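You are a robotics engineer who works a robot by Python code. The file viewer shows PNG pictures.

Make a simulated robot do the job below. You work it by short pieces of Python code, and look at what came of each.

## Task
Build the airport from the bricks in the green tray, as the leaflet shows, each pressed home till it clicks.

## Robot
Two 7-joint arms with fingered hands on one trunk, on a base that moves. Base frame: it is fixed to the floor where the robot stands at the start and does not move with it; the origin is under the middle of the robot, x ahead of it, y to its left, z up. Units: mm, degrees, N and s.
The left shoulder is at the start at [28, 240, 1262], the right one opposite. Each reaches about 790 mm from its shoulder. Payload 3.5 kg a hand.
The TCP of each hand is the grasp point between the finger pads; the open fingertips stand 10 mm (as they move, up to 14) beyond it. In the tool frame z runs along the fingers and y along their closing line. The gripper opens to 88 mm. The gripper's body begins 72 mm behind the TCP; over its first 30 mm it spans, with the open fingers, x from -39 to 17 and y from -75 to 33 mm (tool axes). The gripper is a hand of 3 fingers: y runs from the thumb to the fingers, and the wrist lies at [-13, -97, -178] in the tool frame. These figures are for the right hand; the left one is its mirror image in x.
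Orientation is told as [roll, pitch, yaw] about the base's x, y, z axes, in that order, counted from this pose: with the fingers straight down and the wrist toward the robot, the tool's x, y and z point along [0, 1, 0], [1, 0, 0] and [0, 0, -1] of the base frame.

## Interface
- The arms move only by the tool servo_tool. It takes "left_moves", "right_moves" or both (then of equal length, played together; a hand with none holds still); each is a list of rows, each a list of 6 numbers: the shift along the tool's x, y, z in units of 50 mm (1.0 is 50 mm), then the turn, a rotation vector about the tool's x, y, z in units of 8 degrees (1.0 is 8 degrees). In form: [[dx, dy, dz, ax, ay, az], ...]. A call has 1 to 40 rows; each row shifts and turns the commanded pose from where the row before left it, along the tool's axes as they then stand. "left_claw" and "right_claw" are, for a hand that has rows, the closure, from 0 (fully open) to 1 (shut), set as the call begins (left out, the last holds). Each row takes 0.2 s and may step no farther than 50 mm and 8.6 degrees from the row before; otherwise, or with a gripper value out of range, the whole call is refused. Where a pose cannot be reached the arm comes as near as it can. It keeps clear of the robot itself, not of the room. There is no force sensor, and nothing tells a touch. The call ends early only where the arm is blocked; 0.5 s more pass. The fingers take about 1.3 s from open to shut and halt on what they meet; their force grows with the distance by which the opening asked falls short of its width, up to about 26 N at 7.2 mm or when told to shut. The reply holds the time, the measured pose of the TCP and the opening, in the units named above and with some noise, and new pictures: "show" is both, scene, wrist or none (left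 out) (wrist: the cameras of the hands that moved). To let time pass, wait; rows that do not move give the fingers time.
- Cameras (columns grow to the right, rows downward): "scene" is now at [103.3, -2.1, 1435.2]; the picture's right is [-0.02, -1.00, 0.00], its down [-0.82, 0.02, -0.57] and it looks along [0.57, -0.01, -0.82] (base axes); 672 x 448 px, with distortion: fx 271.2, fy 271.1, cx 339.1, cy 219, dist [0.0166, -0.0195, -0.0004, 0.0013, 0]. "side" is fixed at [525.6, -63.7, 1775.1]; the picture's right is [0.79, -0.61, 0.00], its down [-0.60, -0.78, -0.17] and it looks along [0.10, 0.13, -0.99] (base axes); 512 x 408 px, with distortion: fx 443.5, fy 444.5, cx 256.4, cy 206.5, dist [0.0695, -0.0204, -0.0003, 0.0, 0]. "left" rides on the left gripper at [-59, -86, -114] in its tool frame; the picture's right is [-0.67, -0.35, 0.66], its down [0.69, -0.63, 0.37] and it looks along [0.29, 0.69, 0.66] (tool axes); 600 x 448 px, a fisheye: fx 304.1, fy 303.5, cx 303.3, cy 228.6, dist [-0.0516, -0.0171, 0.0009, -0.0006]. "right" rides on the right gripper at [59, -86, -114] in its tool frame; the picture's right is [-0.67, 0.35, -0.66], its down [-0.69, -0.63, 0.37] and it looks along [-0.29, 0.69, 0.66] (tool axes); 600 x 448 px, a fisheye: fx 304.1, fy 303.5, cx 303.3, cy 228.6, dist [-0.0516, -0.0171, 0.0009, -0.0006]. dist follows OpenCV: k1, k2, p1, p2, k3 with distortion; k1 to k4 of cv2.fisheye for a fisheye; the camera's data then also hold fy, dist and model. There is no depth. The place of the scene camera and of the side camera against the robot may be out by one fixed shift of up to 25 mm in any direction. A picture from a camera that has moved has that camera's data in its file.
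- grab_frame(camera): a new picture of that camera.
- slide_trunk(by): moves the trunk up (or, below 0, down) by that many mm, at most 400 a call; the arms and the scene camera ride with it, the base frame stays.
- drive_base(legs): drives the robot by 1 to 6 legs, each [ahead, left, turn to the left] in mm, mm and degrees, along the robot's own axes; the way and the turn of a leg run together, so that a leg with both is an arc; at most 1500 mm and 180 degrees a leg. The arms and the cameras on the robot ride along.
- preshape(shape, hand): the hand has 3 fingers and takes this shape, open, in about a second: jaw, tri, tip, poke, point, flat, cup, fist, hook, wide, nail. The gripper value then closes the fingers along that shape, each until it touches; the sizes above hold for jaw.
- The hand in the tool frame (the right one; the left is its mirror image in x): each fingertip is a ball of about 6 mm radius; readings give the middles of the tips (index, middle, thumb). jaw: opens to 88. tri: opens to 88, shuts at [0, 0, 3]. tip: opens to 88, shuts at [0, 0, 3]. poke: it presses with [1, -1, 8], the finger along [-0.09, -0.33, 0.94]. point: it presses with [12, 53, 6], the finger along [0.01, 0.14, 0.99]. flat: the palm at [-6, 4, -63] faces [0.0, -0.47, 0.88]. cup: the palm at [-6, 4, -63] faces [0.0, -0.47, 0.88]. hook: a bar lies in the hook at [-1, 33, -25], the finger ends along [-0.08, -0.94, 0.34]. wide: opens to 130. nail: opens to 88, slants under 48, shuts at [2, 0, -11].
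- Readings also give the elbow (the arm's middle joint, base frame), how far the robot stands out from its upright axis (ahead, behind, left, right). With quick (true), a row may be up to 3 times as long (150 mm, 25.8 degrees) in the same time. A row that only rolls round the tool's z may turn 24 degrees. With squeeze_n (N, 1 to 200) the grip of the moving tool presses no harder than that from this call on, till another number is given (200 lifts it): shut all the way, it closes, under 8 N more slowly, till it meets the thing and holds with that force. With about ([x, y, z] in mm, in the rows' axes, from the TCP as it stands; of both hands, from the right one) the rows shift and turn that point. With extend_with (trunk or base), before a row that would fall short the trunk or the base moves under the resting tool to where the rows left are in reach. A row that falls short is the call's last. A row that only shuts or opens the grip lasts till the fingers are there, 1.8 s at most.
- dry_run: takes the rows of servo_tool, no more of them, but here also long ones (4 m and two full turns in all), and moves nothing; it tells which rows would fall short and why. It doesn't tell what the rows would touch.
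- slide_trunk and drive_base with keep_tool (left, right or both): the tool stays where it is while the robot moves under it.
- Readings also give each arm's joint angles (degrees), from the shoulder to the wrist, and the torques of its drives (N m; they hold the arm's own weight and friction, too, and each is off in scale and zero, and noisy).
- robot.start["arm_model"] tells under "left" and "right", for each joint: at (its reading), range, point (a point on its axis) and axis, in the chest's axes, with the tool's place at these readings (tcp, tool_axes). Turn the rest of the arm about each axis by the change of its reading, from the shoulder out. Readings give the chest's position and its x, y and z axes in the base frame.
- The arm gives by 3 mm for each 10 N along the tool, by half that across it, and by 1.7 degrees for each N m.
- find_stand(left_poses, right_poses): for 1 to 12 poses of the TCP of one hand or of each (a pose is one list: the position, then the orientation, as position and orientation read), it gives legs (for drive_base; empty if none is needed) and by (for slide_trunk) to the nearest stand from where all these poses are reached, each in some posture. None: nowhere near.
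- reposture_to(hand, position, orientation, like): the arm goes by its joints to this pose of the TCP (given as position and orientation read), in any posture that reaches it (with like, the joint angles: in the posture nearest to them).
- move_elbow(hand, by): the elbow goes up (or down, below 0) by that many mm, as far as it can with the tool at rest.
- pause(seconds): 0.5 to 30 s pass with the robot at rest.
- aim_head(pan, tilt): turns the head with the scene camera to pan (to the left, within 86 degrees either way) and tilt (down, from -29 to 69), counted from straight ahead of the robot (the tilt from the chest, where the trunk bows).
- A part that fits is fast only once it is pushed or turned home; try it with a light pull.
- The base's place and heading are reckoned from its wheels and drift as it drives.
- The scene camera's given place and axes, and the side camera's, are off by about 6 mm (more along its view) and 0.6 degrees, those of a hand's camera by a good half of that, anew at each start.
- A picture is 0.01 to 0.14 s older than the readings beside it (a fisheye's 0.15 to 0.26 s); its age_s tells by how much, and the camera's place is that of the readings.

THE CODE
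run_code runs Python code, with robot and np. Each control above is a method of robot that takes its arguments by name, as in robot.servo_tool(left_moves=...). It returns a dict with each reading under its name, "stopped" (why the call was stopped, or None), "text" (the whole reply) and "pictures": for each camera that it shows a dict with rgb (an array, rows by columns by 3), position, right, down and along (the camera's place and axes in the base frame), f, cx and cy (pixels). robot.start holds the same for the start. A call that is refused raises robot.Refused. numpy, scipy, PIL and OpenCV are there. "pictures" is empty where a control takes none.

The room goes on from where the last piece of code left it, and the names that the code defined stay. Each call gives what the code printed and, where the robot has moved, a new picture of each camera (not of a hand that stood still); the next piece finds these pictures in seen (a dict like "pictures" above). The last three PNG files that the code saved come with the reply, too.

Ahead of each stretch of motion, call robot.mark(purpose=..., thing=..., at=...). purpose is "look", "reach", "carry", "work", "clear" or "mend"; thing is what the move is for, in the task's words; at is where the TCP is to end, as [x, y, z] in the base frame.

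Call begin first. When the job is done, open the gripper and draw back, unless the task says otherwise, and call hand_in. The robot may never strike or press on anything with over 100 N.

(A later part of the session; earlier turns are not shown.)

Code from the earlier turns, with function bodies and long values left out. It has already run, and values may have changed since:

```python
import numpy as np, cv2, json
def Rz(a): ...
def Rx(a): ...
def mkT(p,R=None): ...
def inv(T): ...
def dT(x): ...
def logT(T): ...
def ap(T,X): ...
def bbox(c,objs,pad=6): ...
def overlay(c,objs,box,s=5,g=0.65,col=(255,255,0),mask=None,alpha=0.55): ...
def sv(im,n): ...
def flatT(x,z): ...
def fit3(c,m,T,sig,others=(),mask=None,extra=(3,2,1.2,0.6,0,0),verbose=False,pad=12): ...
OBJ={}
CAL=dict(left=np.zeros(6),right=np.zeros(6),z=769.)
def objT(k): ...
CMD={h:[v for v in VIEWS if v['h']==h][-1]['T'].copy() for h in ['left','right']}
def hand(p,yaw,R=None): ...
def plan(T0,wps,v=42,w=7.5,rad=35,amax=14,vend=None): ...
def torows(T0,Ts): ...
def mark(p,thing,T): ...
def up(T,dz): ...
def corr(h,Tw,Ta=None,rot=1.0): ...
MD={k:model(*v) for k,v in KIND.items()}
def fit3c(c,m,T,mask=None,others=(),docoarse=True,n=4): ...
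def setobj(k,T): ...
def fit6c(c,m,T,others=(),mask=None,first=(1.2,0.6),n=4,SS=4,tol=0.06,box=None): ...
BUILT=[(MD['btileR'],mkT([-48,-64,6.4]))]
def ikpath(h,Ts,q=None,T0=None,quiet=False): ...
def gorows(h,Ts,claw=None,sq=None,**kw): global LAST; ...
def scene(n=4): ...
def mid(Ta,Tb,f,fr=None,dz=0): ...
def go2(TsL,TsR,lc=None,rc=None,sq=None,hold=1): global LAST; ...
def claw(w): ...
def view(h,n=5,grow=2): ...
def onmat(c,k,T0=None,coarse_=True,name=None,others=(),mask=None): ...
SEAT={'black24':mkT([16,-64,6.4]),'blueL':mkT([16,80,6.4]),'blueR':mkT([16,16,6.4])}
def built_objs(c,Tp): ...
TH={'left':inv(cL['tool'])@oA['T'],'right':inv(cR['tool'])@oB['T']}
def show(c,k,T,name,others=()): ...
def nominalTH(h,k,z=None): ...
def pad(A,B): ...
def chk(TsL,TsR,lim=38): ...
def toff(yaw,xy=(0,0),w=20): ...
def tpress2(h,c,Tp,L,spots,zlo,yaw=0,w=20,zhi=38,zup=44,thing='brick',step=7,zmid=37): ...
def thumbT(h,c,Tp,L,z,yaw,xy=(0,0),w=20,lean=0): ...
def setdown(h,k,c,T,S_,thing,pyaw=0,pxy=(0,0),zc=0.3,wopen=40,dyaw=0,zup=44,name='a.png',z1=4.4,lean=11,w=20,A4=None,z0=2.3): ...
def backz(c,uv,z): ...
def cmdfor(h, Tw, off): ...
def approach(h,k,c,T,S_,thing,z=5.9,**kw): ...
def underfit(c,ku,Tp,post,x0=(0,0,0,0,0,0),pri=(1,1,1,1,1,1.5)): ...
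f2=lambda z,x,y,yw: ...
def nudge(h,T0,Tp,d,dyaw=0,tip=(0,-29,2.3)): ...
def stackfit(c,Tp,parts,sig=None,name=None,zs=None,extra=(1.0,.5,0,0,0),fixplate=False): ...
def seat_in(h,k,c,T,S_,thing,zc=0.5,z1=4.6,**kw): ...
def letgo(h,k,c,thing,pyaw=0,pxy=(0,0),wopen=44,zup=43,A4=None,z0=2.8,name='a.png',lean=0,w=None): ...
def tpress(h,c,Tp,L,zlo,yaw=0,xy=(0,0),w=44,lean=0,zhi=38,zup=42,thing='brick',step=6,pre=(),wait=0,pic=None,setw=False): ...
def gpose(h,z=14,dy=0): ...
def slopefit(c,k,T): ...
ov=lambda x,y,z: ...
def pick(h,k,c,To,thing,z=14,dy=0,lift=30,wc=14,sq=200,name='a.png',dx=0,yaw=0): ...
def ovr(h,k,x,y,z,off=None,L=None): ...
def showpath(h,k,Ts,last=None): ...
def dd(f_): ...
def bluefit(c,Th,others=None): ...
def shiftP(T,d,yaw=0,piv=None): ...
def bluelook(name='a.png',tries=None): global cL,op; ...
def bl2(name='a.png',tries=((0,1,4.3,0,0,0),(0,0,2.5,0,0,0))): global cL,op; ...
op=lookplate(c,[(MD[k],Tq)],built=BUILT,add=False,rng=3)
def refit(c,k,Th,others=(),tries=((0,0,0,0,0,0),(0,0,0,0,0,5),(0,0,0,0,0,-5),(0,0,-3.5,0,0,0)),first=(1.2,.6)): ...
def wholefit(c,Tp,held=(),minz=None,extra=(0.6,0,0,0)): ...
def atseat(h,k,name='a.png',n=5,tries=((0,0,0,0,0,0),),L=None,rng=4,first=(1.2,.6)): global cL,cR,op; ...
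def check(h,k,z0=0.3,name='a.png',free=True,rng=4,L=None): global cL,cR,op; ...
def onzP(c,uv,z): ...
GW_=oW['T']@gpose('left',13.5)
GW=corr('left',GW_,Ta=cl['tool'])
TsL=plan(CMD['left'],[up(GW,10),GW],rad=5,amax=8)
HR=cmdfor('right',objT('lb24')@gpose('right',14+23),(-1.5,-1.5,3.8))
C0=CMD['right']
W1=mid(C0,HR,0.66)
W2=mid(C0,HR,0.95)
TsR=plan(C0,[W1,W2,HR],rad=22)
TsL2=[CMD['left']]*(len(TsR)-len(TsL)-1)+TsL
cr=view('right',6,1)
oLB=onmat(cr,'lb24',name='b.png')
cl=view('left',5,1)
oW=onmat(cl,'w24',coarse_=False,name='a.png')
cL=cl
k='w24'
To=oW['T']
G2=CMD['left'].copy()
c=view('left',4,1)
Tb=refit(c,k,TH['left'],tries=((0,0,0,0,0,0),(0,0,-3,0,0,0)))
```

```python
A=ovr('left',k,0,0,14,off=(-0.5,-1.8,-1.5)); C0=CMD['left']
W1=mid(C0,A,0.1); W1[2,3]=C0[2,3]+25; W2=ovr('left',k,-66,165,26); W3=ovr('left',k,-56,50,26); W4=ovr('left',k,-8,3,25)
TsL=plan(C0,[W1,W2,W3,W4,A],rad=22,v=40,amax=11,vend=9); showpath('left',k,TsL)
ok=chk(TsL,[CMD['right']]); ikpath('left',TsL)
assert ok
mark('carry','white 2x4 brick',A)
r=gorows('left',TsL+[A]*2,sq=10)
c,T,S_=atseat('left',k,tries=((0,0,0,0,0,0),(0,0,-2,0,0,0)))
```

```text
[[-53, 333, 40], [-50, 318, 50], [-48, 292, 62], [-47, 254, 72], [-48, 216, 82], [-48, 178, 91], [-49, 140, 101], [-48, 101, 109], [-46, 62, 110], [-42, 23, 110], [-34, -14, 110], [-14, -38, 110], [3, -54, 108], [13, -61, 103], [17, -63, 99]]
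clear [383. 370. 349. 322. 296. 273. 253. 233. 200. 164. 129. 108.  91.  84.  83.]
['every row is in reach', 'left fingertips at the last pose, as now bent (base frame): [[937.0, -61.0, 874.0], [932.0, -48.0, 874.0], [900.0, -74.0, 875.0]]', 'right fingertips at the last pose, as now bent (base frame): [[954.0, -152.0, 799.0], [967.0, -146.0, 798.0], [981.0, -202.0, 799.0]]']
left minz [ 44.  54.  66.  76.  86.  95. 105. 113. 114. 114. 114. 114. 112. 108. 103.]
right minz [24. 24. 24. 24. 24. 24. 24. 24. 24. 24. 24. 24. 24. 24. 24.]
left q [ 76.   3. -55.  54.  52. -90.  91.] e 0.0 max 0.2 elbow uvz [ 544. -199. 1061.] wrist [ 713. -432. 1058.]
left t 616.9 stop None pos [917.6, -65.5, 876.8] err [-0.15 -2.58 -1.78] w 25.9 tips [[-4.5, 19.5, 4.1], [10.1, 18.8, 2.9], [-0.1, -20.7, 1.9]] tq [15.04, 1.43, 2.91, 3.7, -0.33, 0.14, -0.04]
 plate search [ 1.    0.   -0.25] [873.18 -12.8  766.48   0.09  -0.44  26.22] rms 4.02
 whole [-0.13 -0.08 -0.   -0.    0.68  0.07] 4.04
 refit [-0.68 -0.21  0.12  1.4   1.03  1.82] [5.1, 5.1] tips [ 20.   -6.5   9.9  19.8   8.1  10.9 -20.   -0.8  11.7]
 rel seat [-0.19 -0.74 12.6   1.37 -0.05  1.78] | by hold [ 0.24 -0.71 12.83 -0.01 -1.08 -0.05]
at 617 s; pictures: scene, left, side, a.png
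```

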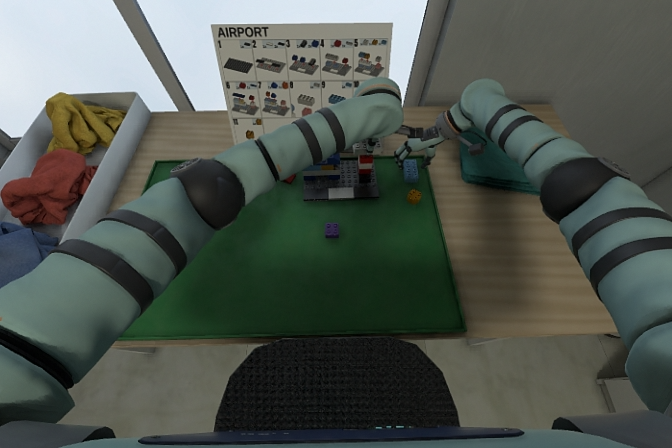

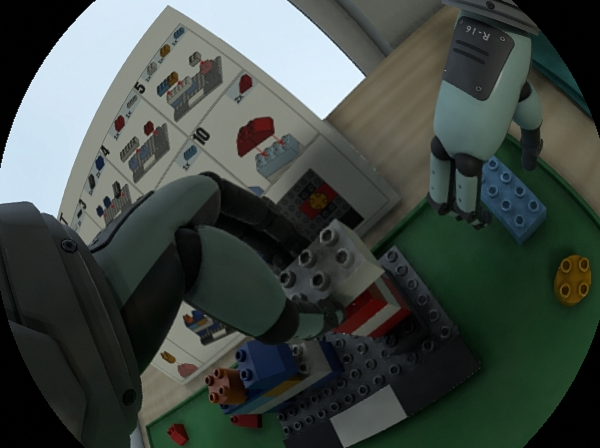

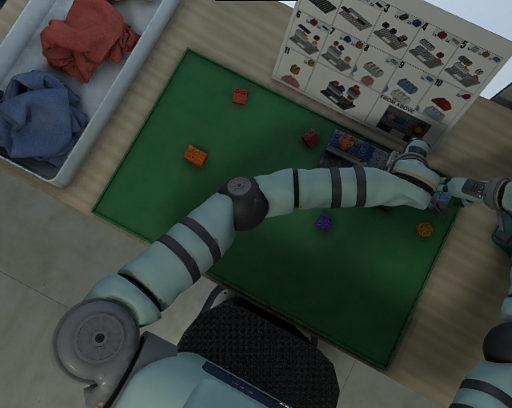

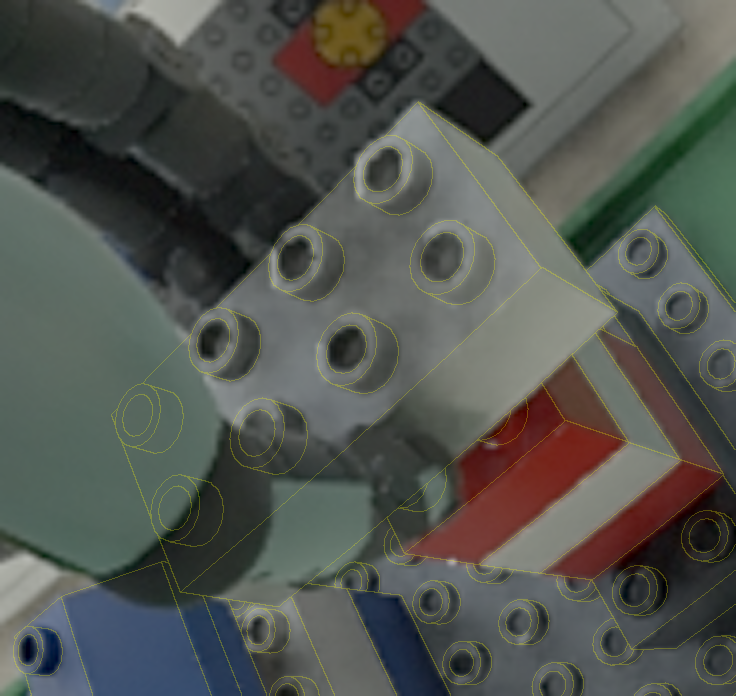

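```python
c,T,S_=approach('left',k,c,T,S_,'white 2x4 brick',z=5.9,n=6)
def second(h,k,Trel,L=None,name='b.png',hmask=None):
    """the same part against the model, seen by the other hand's camera"""
    L=SEAT[k] if L is None else L
    c2=view(h,6,1); Tp=objT('plate'); held=[(MD[k],Tp@L@Trel)]
    ow=wholefit(c2,Tp,held,extra=(1.5,0.8,0.4,0,0)); S2=ow['T']@L
    o2=fit6c(c2,MD[k],S2@Trel,others=built_objs(c2,ow['T']),first=(1.0,.5))
    print(' second view: model',ow['x'],round(ow['rms'],1),'part rel seat',logT(inv(S2)@o2['T']),round(o2['rms'],1),'ray',(S2[:3,:3].T@(o2['T'][:3,3]-c2['position'])).round())
    b=bbox(c2,[(MD[k],S2)],30); sv(overlay(c2,built_objs(c2,ow['T'])+[(MD[k],o2['T'])],b,int(800/max(b[2]-b[0],b[3]-b[1])),alpha=.25,g=0.55),name)
    return inv(S2)@o2['T']
R2=second('right',k,inv(S_)@T)
```

```text
left t 617.7 stop None pos [917.1, -64.3, 870.5] err [-0.29 -2.38 -1.42] w 25.9 tips [[-4.5, 19.5, 4.1], [10.1, 18.8, 2.9], [1.2, -20.1, 1.3]] tq [14.09, 2.53, 3.01, 4.52, -0.25, 0.23, -0.05]
 plate search [ 1.   -1.   -0.75] [873.38 -12.42 763.91  -0.2   -0.27  25.77] rms 4.1
 whole [-0.21 -0.13  0.09 -0.08  0.55  0.02] 4.22
 refit [-0.14  0.09  0.09 -0.1   0.09 -0.89] [5.2] tips [ 20.   -6.5  10.1  19.5   8.1  11.2 -19.5  -0.1  12.5]
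 rel seat [ 0.18 -0.69  8.29  0.16  0.12 -0.53] | by hold [ 0.25 -0.82  8.29  0.26  0.02  0.36]
 second view: model [ 0.26 -1.3   0.32 -0.22 -0.12  0.52] 3.5 part rel seat [ 0.62 -0.67  7.07  1.01  0.77  0.04] 8.5 ray [ 67. 203. -53.]
at 618 s; pictures: scene, left, side, a.png, b.png
```

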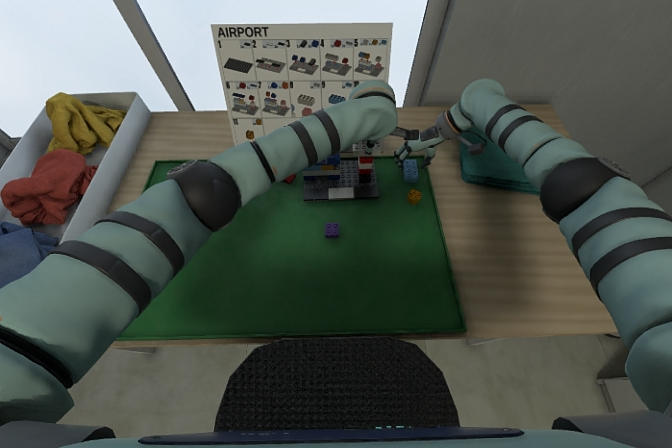

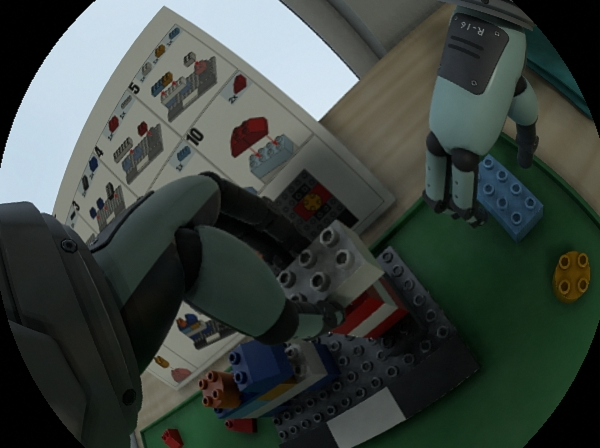

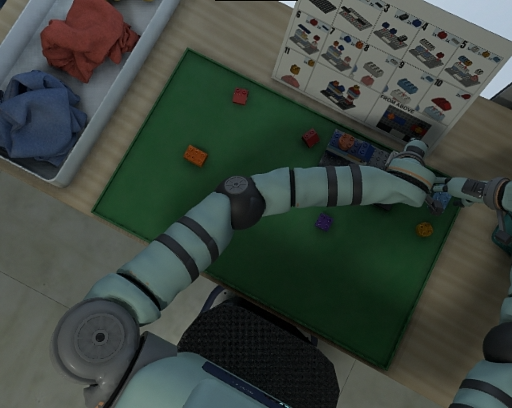

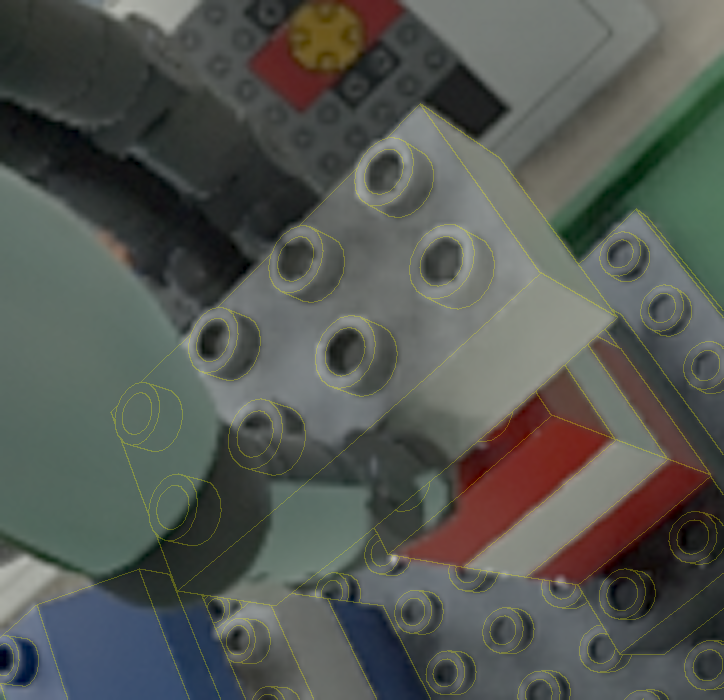

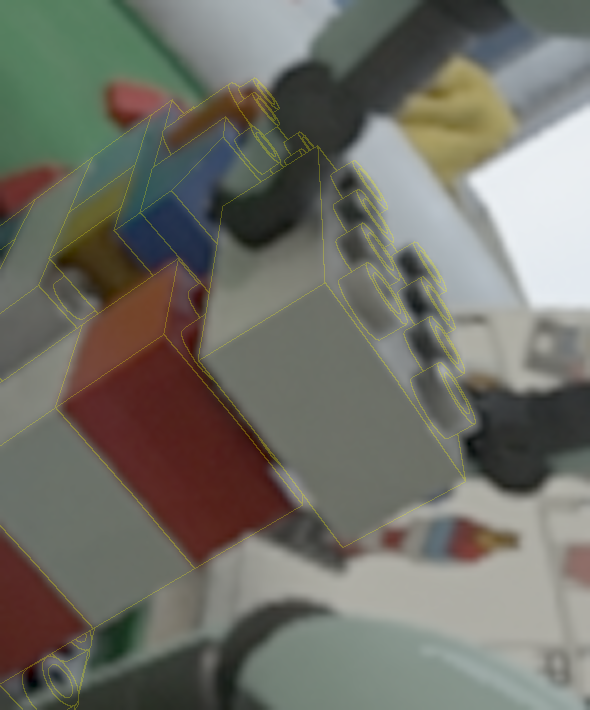

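```python
Tq=S_@dT([0.35,-0.55,6.9,0.3,0.2,-0.1])
c,T,S_=seat_in('left',k,c,Tq,S_,'white 2x4 brick',zc=0.8,tries=((0,0,0,0,0,0),(0,0,1.5,0,0,0)))
R2=second('right',k,inv(S_)@T)
```

```text
left t 618.5 stop None pos [917.6, -63.9, 866.7] err [ 0.86 -2.33  0.87] w 25.9 tips [[-4.5, 19.5, 4.1], [10.1, 18.8, 2.9], [1.2, -20.1, 1.3]] tq [12.68, 3.03, 2.39, 2.65, -0.17, -0.3, -0.1]
 set force [ 0.2 -2.3  3. ]
 plate search [ 1.5  -0.5   0.25] [873.97 -12.36 765.95   0.16  -0.39  26.3 ] rms 4.05
 whole [-0.18 -0.18  0.14 -0.08  0.71  0.01] 4.15
 refit [-0.34 -0.3   0.62 -0.31 -0.08  0.63] [5.4, 5.4] tips [ 20.2  -6.5   9.5  19.9   8.1  10.7 -19.2   0.3  12. ]
 rel seat [-0.22 -0.37  3.8  -0.51  0.11 -0.38] | by hold [-0.06 -0.19  3.41 -0.2   0.19 -1.01]
 second view: model [-0.34 -0.25  0.85 -0.2  -0.18  0.11] 3.6 part rel seat [ 0.29 -0.46  3.13 -0.53  0.46 -0.07] 7.3 ray [ 68. 204. -57.]
at 619 s; pictures: scene, left, side, a.png, b.png
```

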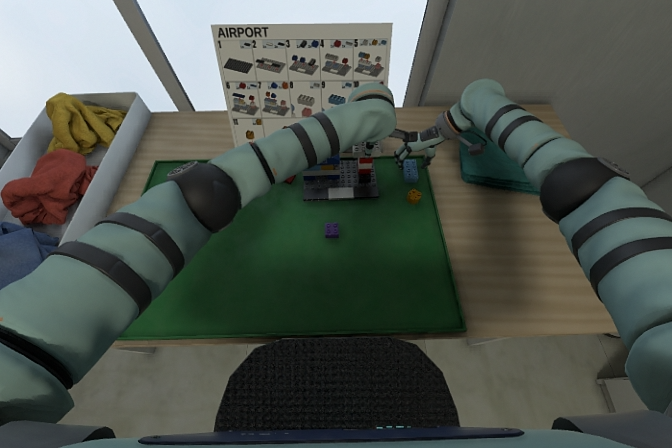

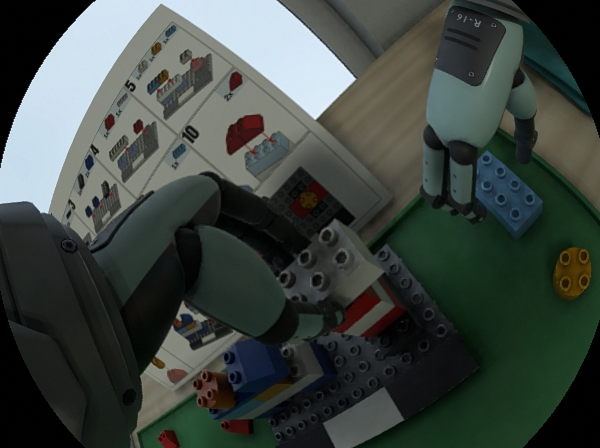

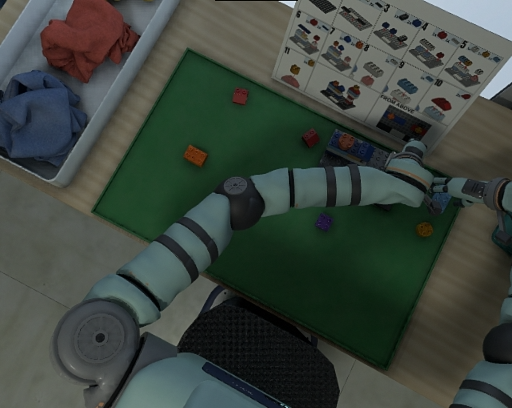

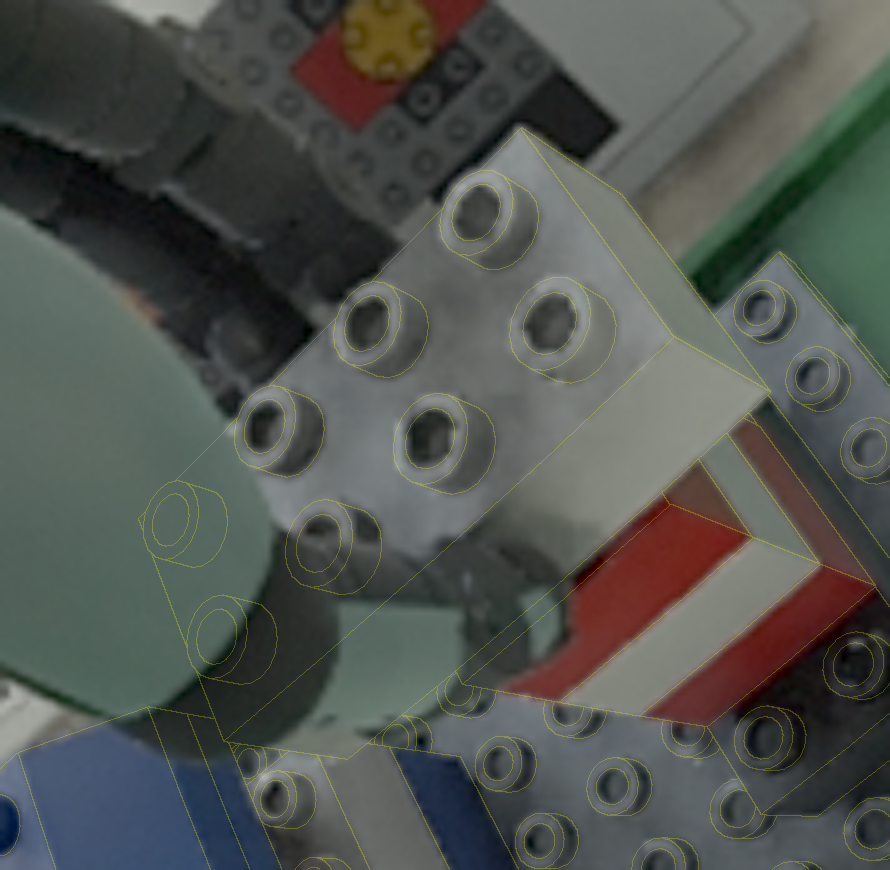

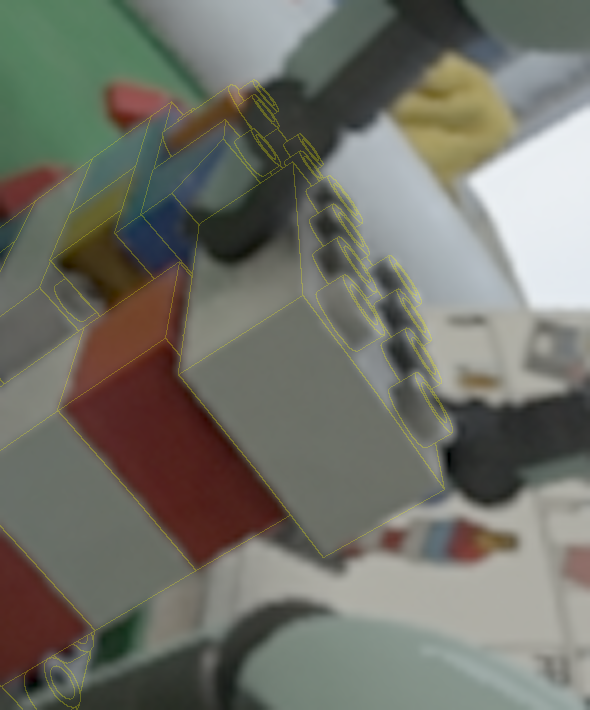

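```python
for yw in (0,-6,-12):
    B=thumbT('left',c,op['T'],SEAT[k],42,yw,(0,0),44,0); Ts=plan(CMD['left'],[up(CMD['left'],22),B,up(B,-30)])
    print(yw,robot.dry_run(left_moves=torows(CMD['left'],Ts))['text'].split('\n')[0]); ikpath('left',[B])
c,o=letgo('left',k,c,'white 2x4 brick',-6,(0,0),zup=43)
R2=second('right',k,mkT([0,0,3]))
```

```text
0 every row is in reach
left q [ 80.   2. -54.  44.  53. -83.  83.] e 0.0 max 0.0 elbow uvz [ 547. -214. 1081.] wrist [ 742. -425. 1069.]
-6 every row is in reach
left q [ 80.   3. -54.  46.  54. -80.  77.] e 0.0 max 0.0 elbow uvz [ 549. -207. 1080.] wrist [ 743. -418. 1069.]
-12 every row is in reach
left q [ 79.   4. -54.  47.  56. -76.  69.] e 0.0 max 0.0 elbow uvz [ 550. -200. 1079.] wrist [ 746. -411. 1069.]
left t 620.4 stop None pos [943.9, -52.4, 890.2] err [ 0.79 -2.52 -0.97] w 43.2 tips [[-5.1, 28.2, 3.5], [8.5, 28.3, 3.2], [0.7, -29.2, 3.0]] tq [14.89, 3.87, 2.52, 4.21, -0.35, 0.26, 0.02]
 plate search [ 0.5  0.5 -0.5] [874.28 -12.41 766.99   0.1   -0.71  26.3 ] rms 4.08
 whole [-0.26 -0.06  0.04  0.07  0.87  0.05] 4.36
 free fit [-0.43 -0.28  4.03 -1.14  0.22  0.04] 5.18
 on seat [-0.07 -0.    3.52 -0.9  -0.14  0.1 ] rms 5.32
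 thumb [ 0.3  1.1 37. ]
 second view: model [-0.66 -0.39  0.97 -0.32 -0.04  0.1 ] 3.3 part rel seat [ 0.24  0.89  2.85 -0.2   0.4   0.44] 5.5 ray [ 68. 205. -57.]
at 620 s; pictures: scene, left, side, a.png, b.png
```

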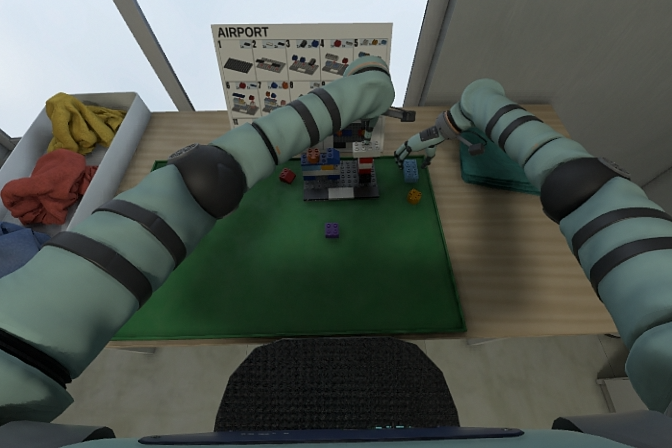

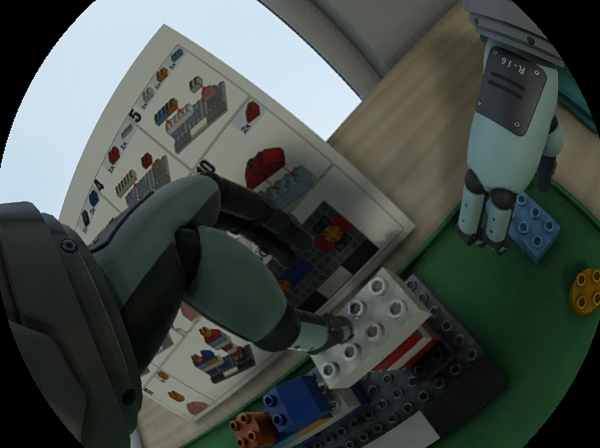

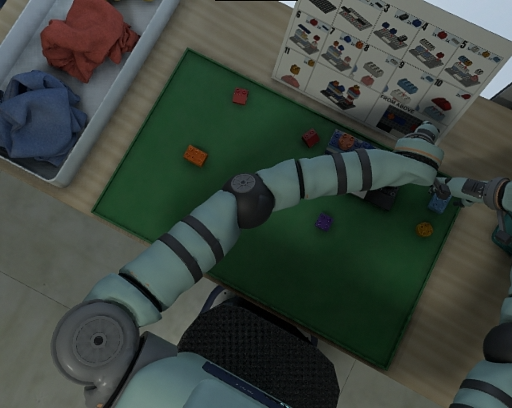

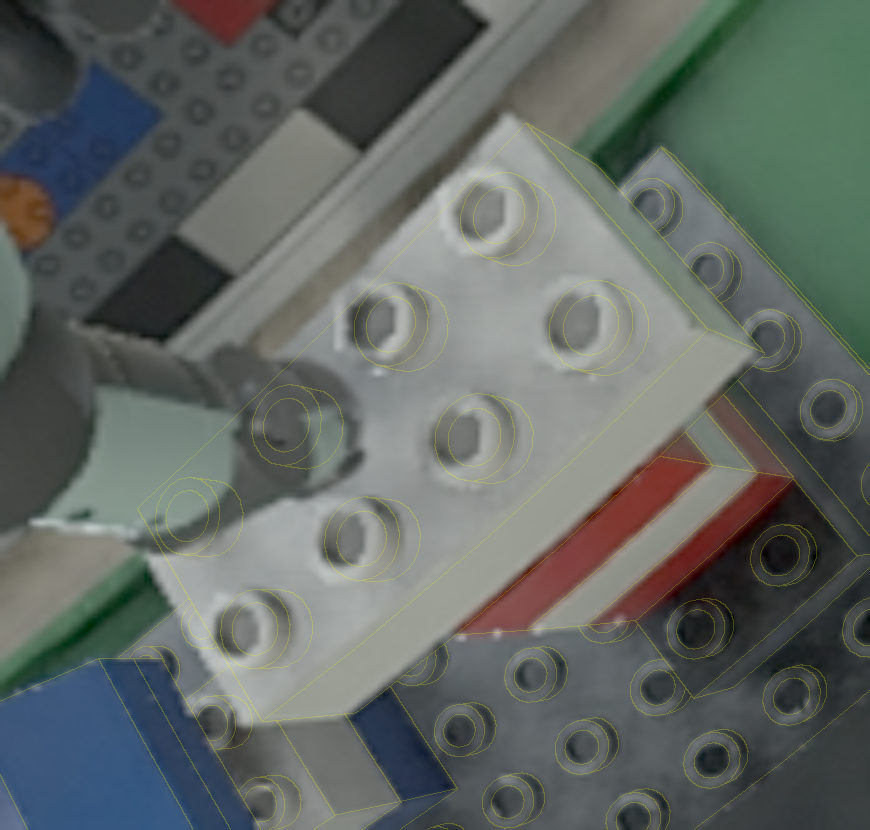

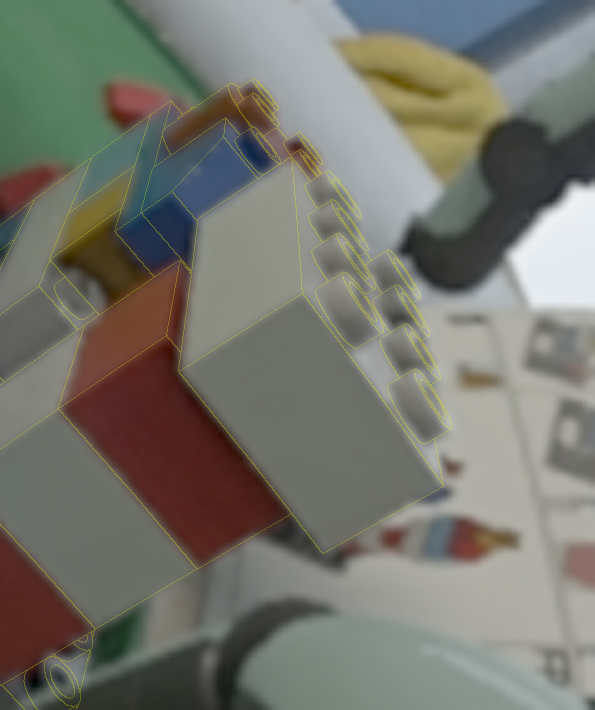

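```python
r0,r1=tpress('left',c,op['T'],SEAT[k],13,-6,(0,0.3),zhi=37,zup=42,thing='white 2x4 brick')
c,o=check('left',k,0.5)
R2=second('right',k,mkT([0,0,0.3]))
```

```text
left t 622.1 stop None pos [942.4, -53.0, 877.3] err [-0.63 -2.88 13.25] w 44.0 tips [[-5.0, 27.9, 3.8], [8.5, 28.3, 3.2], [1.6, -28.1, 2.0]] tq [-1.34, -0.5, -1.71, -4.19, 0.96, -1.25, -0.27]
left t 623.5 stop None pos [945.2, -51.7, 892.0] err [ 2.17 -1.58 -1.05] w 44.5 tips [[-5.0, 27.9, 3.8], [8.5, 28.3, 3.2], [-0.3, -28.7, 3.1]] tq [14.96, 3.09, 2.54, 4.51, -0.31, 0.14, 0.03]
 press force [-2.  -1.5 31.2] thumb over seat [-0.8  2.1 25.7]
 plate search [-0.5  0.  -0.5] [874.26 -13.52 767.09  -0.04  -0.13  26.32] rms 4.09
 whole [-0.06  0.1  -0.21  0.21  0.45 -0.03] 4.41
 free fit [-0.39 -0.07  0.7  -0.38 -0.16  0.27] 4.56
 on seat [-0.1   0.02  0.47 -0.38 -0.71  0.25] rms 4.72
 thumb [ 1.   0.5 38.7]
 second view: model [ 0.1  -0.01  0.29 -0.35 -0.07  0.12] 3.2 part rel seat [ 0.06  0.53 -0.53  0.29 -0.18  0.56] 4.8 ray [ 68. 204. -60.]
at 624 s; pictures: scene, side, a.png, b.png
```

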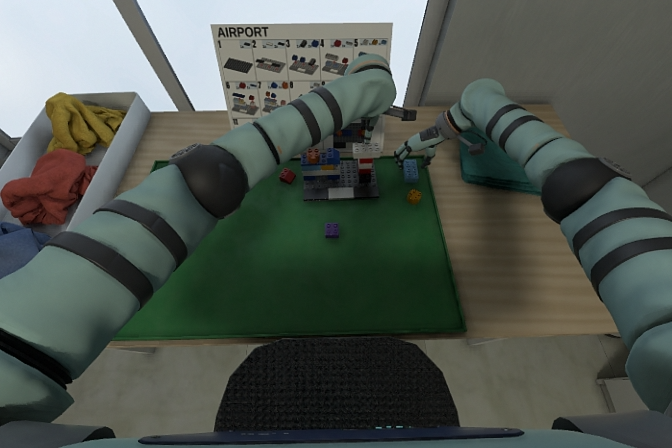

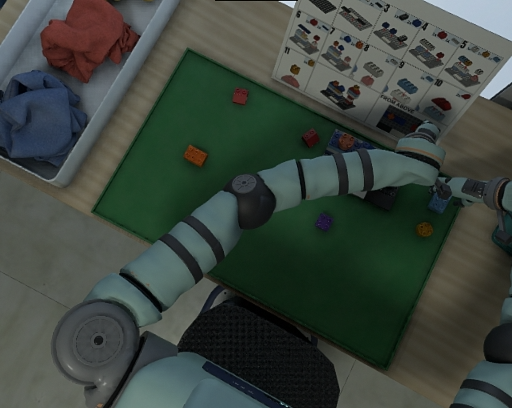

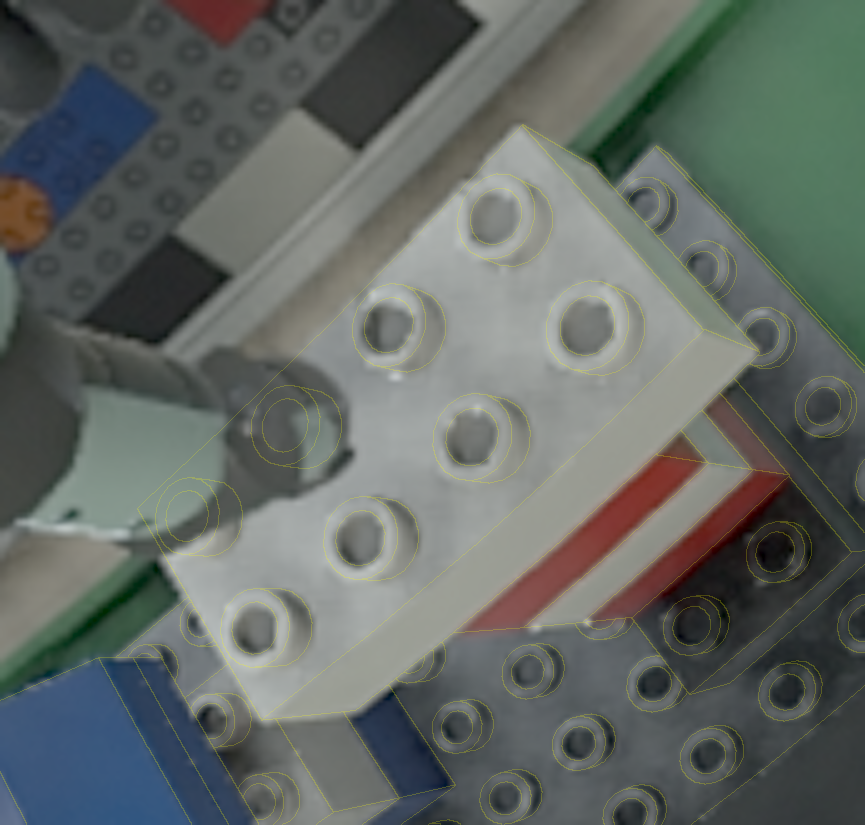

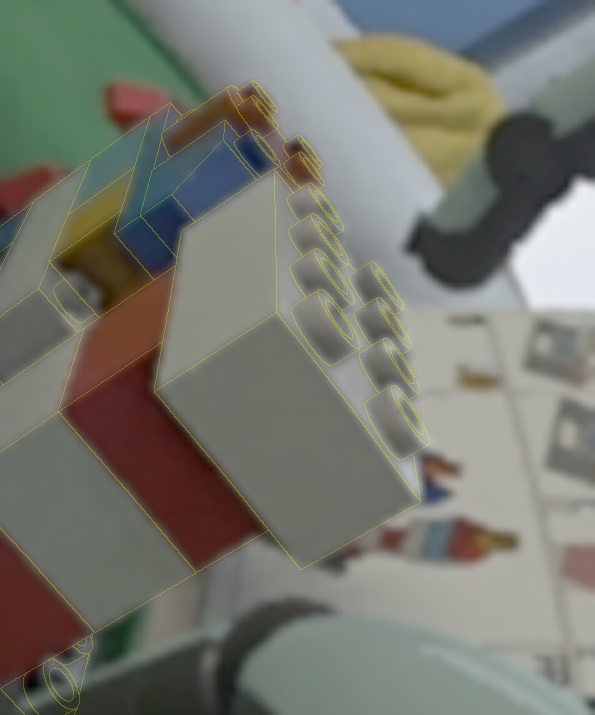

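```python
BUILT.append((MD['w24'],SEAT['w24']))
s=scene(8); s['mask']=np.ones(s['rgb'].shape[:2],bool)
o_=fit3(s,MD['slopeA'],flatT([755,303,-51],CAL['z']),0.7,(),None,extra=(1.5,.8,.4,0,0),pad=8); print('slopeA',logT(o_['T'])[[0,1,5]],o_['rms'], OBJ.get('slopeA'))
sv(overlay(s,[(MD['slopeA'],o_['T'])],(195,155,235,195),16,alpha=.25,g=0.7),'a.png')
OBJ['slopeA']=logT(o_['T'])[[0,1,5]]
HL=cmdfor('left',objT('slopeA')@gpose('left',13+23,3.0),(0,-1,-3.5))
C0=CMD['left']; W1=mid(C0,HL,0.45); W1[2,3]=C0[2,3]; W2=mid(C0,HL,0.93); W2[2,3]=HL[2,3]+20
TsL=plan(C0,[W1,W2,HL],rad=25)
print([np.round(ap(inv(objT('plate'))@T_,[0,0,0])).astype(int).tolist() for T_ in TsL])
print(chk(TsL,[CMD['right']])); q1,_=ikpath('left',TsL)
print([(j['range']) for j in robot.start['arm_model']['left']['joints']] if 'joints' in robot.start['arm_model']['left'] else robot.start['arm_model']['left'].keys())
for (x_,y_,yw) in ((690,80,-85),(700,60,-85),(680,60,-95),(720,40,-85),(720,60,-75)):
    P_=flatT([x_,y_,yw],CAL['z']); print((x_,y_,yw))
    ikpath('left',[P_@gpose('left',13,3)],q=q1,T0=HL)
    qr,_=ikpath('right',[objT('plate')@hand([45,-64,150],0)],quiet=True)
    ikpath('right',[P_@mkT([0,0,0],Rz(180))@gpose('right',13,-3)],q=qr,T0=objT('plate')@hand([45,-64,150],0))
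```

```text
slopeA [763.87 308.24 -46.45] 2.304486445357089 None
[[46, -54, 127], [46, -31, 127], [46, 5, 127], [46, 46, 127], [46, 86, 127], [46, 126, 123], [46, 164, 111], [46, 202, 97], [46, 240, 84], [46, 278, 71], [46, 311, 57], [46, 331, 45], [46, 338, 40]]
clear [ 95. 112. 140. 173. 207. 236. 263. 292. 323. 356. 387. 405. 412.]
['left hand would fall short: row 13 (row 13: the arm is stretched; short by 5.0 mm and 1.0 degrees; the last pose is in reach with the trunk moved by -100.0 mm; with extend_with the robot looks for a place from which the rows are in reach)', 'left fingertips at the last pose, as now bent (base frame): [[782.0, 285.0, 802.0], [792.0, 295.0, 802.0], [746.0, 330.0, 801.0]]', 'right fingertips at the last pose, as now bent (base frame): [[954.0, -152.0, 799.0], [967.0, -146.0, 798.0], [981.0, -202.0, 799.0]]']
left minz [117. 117. 117. 117. 117. 113. 101.  88.  75.  62.  48.  36.  30.]
right minz [24. 24. 24. 24. 24. 24. 24. 24. 24. 24. 24. 24. 24.]
False
left q [ 68.  34. -31.  12. 119. -89. -69.] e 2.9 max 2.9 elbow uvz [ 544.  -31. 1074.] wrist [802.  58. 984.]
dict_keys(['at', 'range', 'point', 'axis', 'slides', 'tcp', 'tool_axes'])
(690, 80, -85)
left q [ 44.  38. -41.  80. 117. -94. -50.] e 0.1 max 0.2 elbow uvz [462.  20. 983.] wrist [ 706. -128.  957.]
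right q [ 77.  12. -87.  70.  77. -40.  21.] e 0.0 max 0.1 elbow uvz [ 553. -565. 1056.] wrist [ 642. -310.  957.]
(700, 60, -85)
left q [ 45.  36. -42.  80. 115. -93. -48.] e 0.1 max 0.2 elbow uvz [469.   8. 981.] wrist [ 707. -151.  957.]
right q [ 76.  16. -87.  75.  76. -40.  22.] e 0.2 max 0.2 elbow uvz [ 556. -587. 1058.] wrist [ 642. -333.  957.]
(680, 60, -95)
left q [  45.   36.  -43.   81.  119. -100.  -52.] e 0.1 max 0.1 elbow uvz [467.  10. 981.] wrist [ 703. -151.  957.]
right q [ 75.  16. -88.  81.  60. -46.  49.] e 0.1 max 0.1 elbow uvz [ 554. -585. 1053.] wrist [ 608. -320.  957.]
(720, 40, -85)
left q [ 48.  32. -44.  76. 114. -92. -47.] e 0.1 max 0.1 elbow uvz [482. -14. 982.] wrist [ 717. -177.  957.]
right q [ 75.  21. -87.  77.  78. -39.  18.] e 0.2 max 0.2 elbow uvz [ 557. -610. 1061.] wrist [ 652. -359.  957.]
(720, 60, -75)
left q [ 46.  36. -42.  79. 110. -86. -43.] e 0.1 max 0.2 elbow uvz [471.   5. 982.] wrist [ 710. -152.  957.]
right q [ 74.  15. -82.  67.  95. -43.  -8.] e 0.2 max 0.2 elbow uvz [ 552. -584. 1049.] wrist [ 677. -343.  957.]
at 624 s; pictures: scene, side, a.png
```

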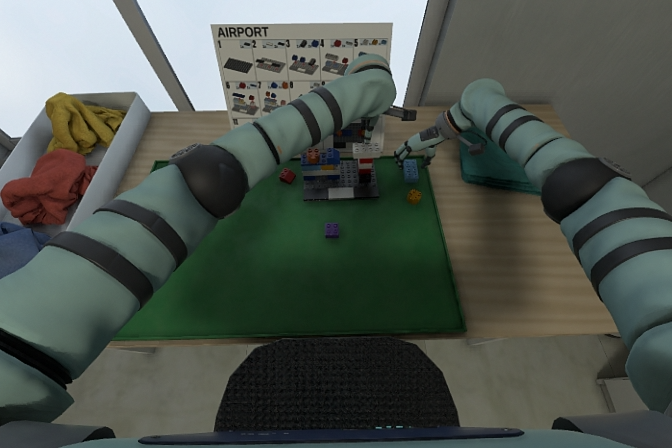

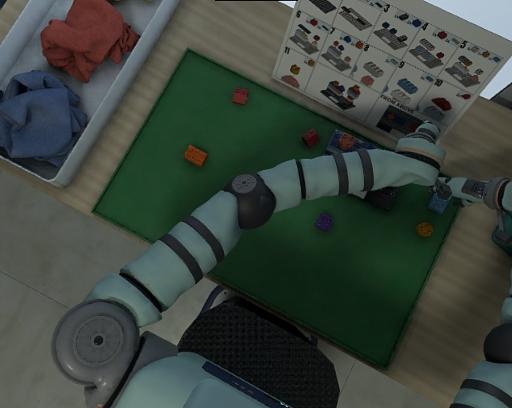

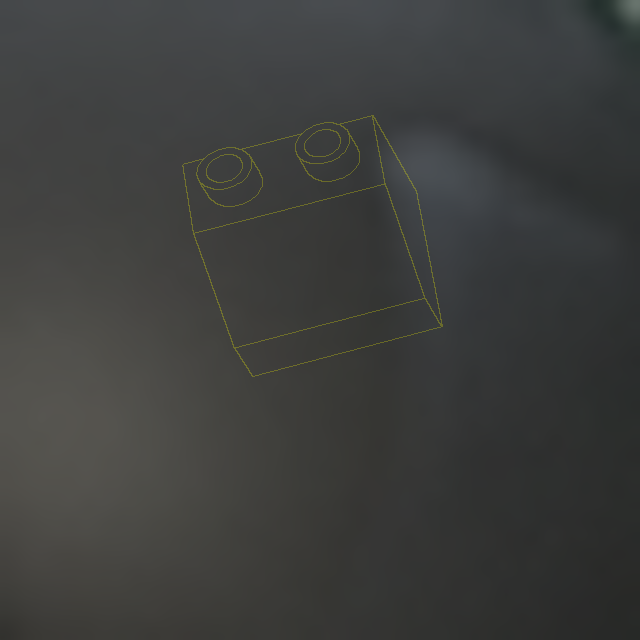

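```python
OBJ['slopeA']=np.array([755.,303.,-51.])
o_=fit3c(cl,MD['slopeA'],objT('slopeA')); print(logT(o_['T'])[[0,1,5]],o_['rms']); show(cl,'slopeA',o_['T'],'a.png')
OBJ['slopeA']=logT(o_['T'])[[0,1,5]]
print(robot.start['arm_model']['left']['range'])
def gposeL(z,dy,lean): return hand([0.3,-1.5+dy,z],0,Rx(lean))
for lean in (0,6,10,-6):
    GA=cmdfor('left',objT('slopeA')@gposeL(13,3.0,lean),(0,-1,-3.5)); HL=up(GA,23)
    C0=CMD['left']; W1=mid(C0,HL,0.45); W1[2,3]=C0[2,3]; W2=mid(C0,HL,0.93); W2[2,3]=HL[2,3]+20
    TsL=plan(C0,[W1,W2,HL],rad=25)
    print(lean,robot.dry_run(left_moves=torows(C0,TsL+[GA]))['text'].split('\n')[0]); ikpath('left',[W1,W2,HL,GA])
```

```text
[754.26 302.22 -51.01] 3.924300004786201
[[-66.0, 170.0], [-23.0, 147.0], [-147.0, 147.0], [2.0, 144.0], [-164.0, 164.0], [-164.0, 164.0], [-172.0, 172.0]]
0 left hand would fall short: row 14 (row 14: the arm is stretched; short by 20.0 mm and 0.0 degrees; the last pose is in reach with the trunk moved by -100.0 mm; with extend_with the robot looks for a place from which the rows are in reach)
left q [ 69.  31. -30.   5. 119. -91. -78.] e 13.4 max 13.4 elbow uvz [ 549.  -48. 1075.] wrist [797.  49. 966.]
6 every row is in reach
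left q [ 58.  38. -33.  31. 119. -83. -70.] e 0.0 max 0.2 elbow uvz [ 511.    5. 1039.] wrist [784.  54. 961.]
10 every row is in reach
left q [ 54.  42. -34.  41. 117. -76. -70.] e 0.0 max 0.1 elbow uvz [ 494.   25. 1030.] wrist [772.  51. 960.]
-6 left hand would fall short: row 12, 13, 14 (row 12: the arm is stretched; short by 17.0 mm and 3.0 degrees; the last pose is in reach with the trunk moved by -100.0 mm; with extend_with the robot looks for a place from which the rows are in reach)
left q [ 75.  29. -19.   5. 107. -93. -79.] e 86.7 max 86.7 elbow uvz [ 561.  -62. 1102.] wrist [ 822.   17. 1012.]
at 624 s; pictures: scene, side, a.png
```

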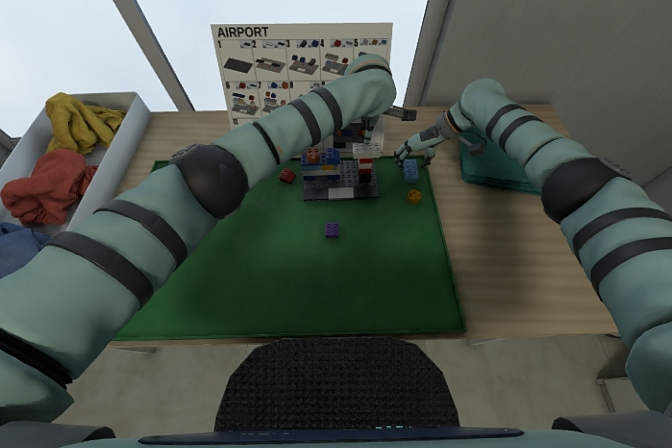

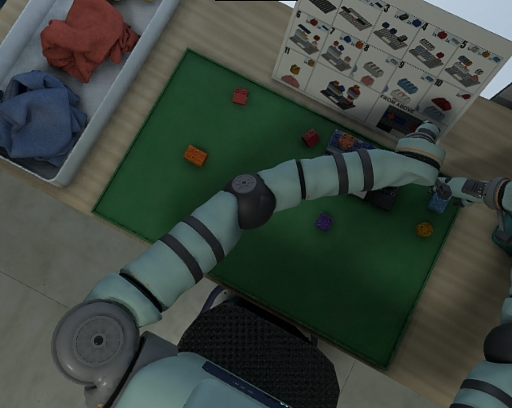

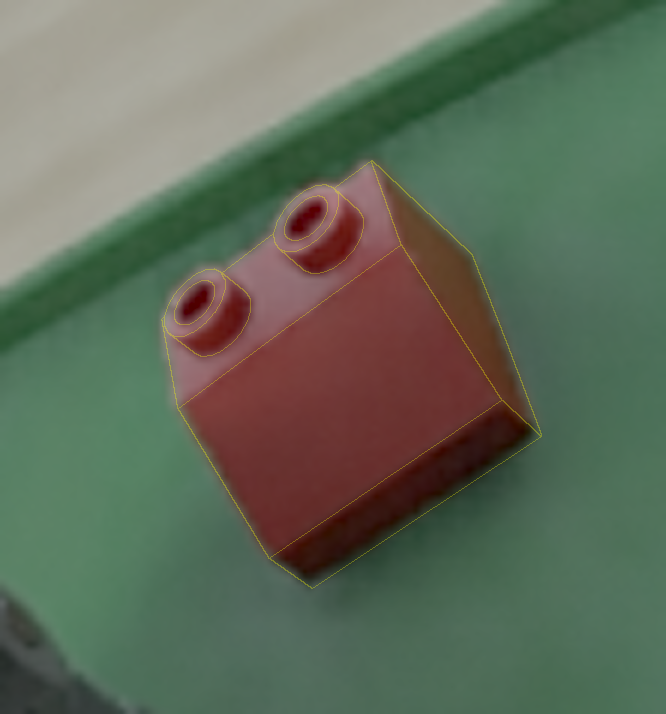

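```python
GA_=objT('slopeA')@gposeL(13,3.0,10); HL=cmdfor('left',up(GA_,23),(0,-1,-3.5))
C0=CMD['left']; W1=mid(C0,HL,0.45); W1[2,3]=C0[2,3]; W1=shiftP(W1,[-18,0,0]); W2=mid(C0,HL,0.93); W2[2,3]=HL[2,3]+20
TsL=plan(C0,[W1,W2,HL],rad=25)
cr=view('right',6,1); oLB=onmat(cr,'lb24',coarse_=False); setobj('lb24',oLB['T'])
GR_=oLB['T']@gpose('right',13.5); GR=corr('right',GR_,Ta=cr['tool'])
TsR=plan(CMD['right'],[up(GR,10),GR],rad=5,amax=8); TsR=[CMD['right']]*(len(TsL)-len(TsR)-1)+TsR
assert chk(TsL,TsR)
mark('reach','light blue 2x4 brick',GR)
r=go2(TsL,TsR,hold=2)
cr=view('right',6,1); oLB=onmat(cr,'lb24',coarse_=False,name='b.png'); cR=cr
cl=view('left',5,1); oA=onmat(cl,'slopeA',name='a.png'); cL=cl
```

```text
lb24 moved [ 0.63 -0.04  0.01] rms 3.2 tips rel part [ 28.7   7.7  32.2  28.6  -7.4  30.7 -27.2   2.4  31.8]
clear [ 95. 110. 137. 169. 202. 231. 258. 288. 320. 355. 386. 404. 411.]
['every row is in reach', 'left fingertips at the last pose, as now bent (base frame): [[771.0, 278.0, 801.0], [782.0, 287.0, 803.0], [739.0, 326.0, 801.0]]', 'right fingertips at the last pose, as now bent (base frame): [[955.0, -153.0, 777.0], [968.0, -146.0, 776.0], [981.0, -203.0, 777.0]]']
left minz [117. 117. 118. 117. 116. 112. 100.  86.  73.  59.  46.  34.  29.]
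right minz [24. 24. 24. 24. 24. 24. 24. 24. 24. 19.  7.  2.  2.]
left t 627.2 stop None pos [756.3, 302.2, 804.0] err [ 0.68 -1.73 -1.56] w 44.5 elb [421.4, 238.5, 1040.2] q [52.7, 45.8, -36.1, 49.3, 117.9, -74.9, -64.8]
right t 627.2 stop None pos [970.3, -174.9, 780.9] err [-1.7   0.09  3.02] w 43.7 elb [767.6, -375.9, 1053.6] q [67.0, 28.8, -51.0, 25.1, 130.3, -85.0, -68.9]
  lb24 moved [ 0.55  0.44 -0.22] rms 3.8 tips rel part [ 28.1   7.5  11.7  28.1  -7.6  10.3 -27.7   1.9  11.8]
  slopeA moved [ 1.12  1.51 -0.71] rms 3.5 tips rel part [ 28.6  -3.2  33.6  28.8   9.9  36.8 -28.1   0.4  34.9]
at 627 s; pictures: scene, right, left, side, b.png, a.png
```

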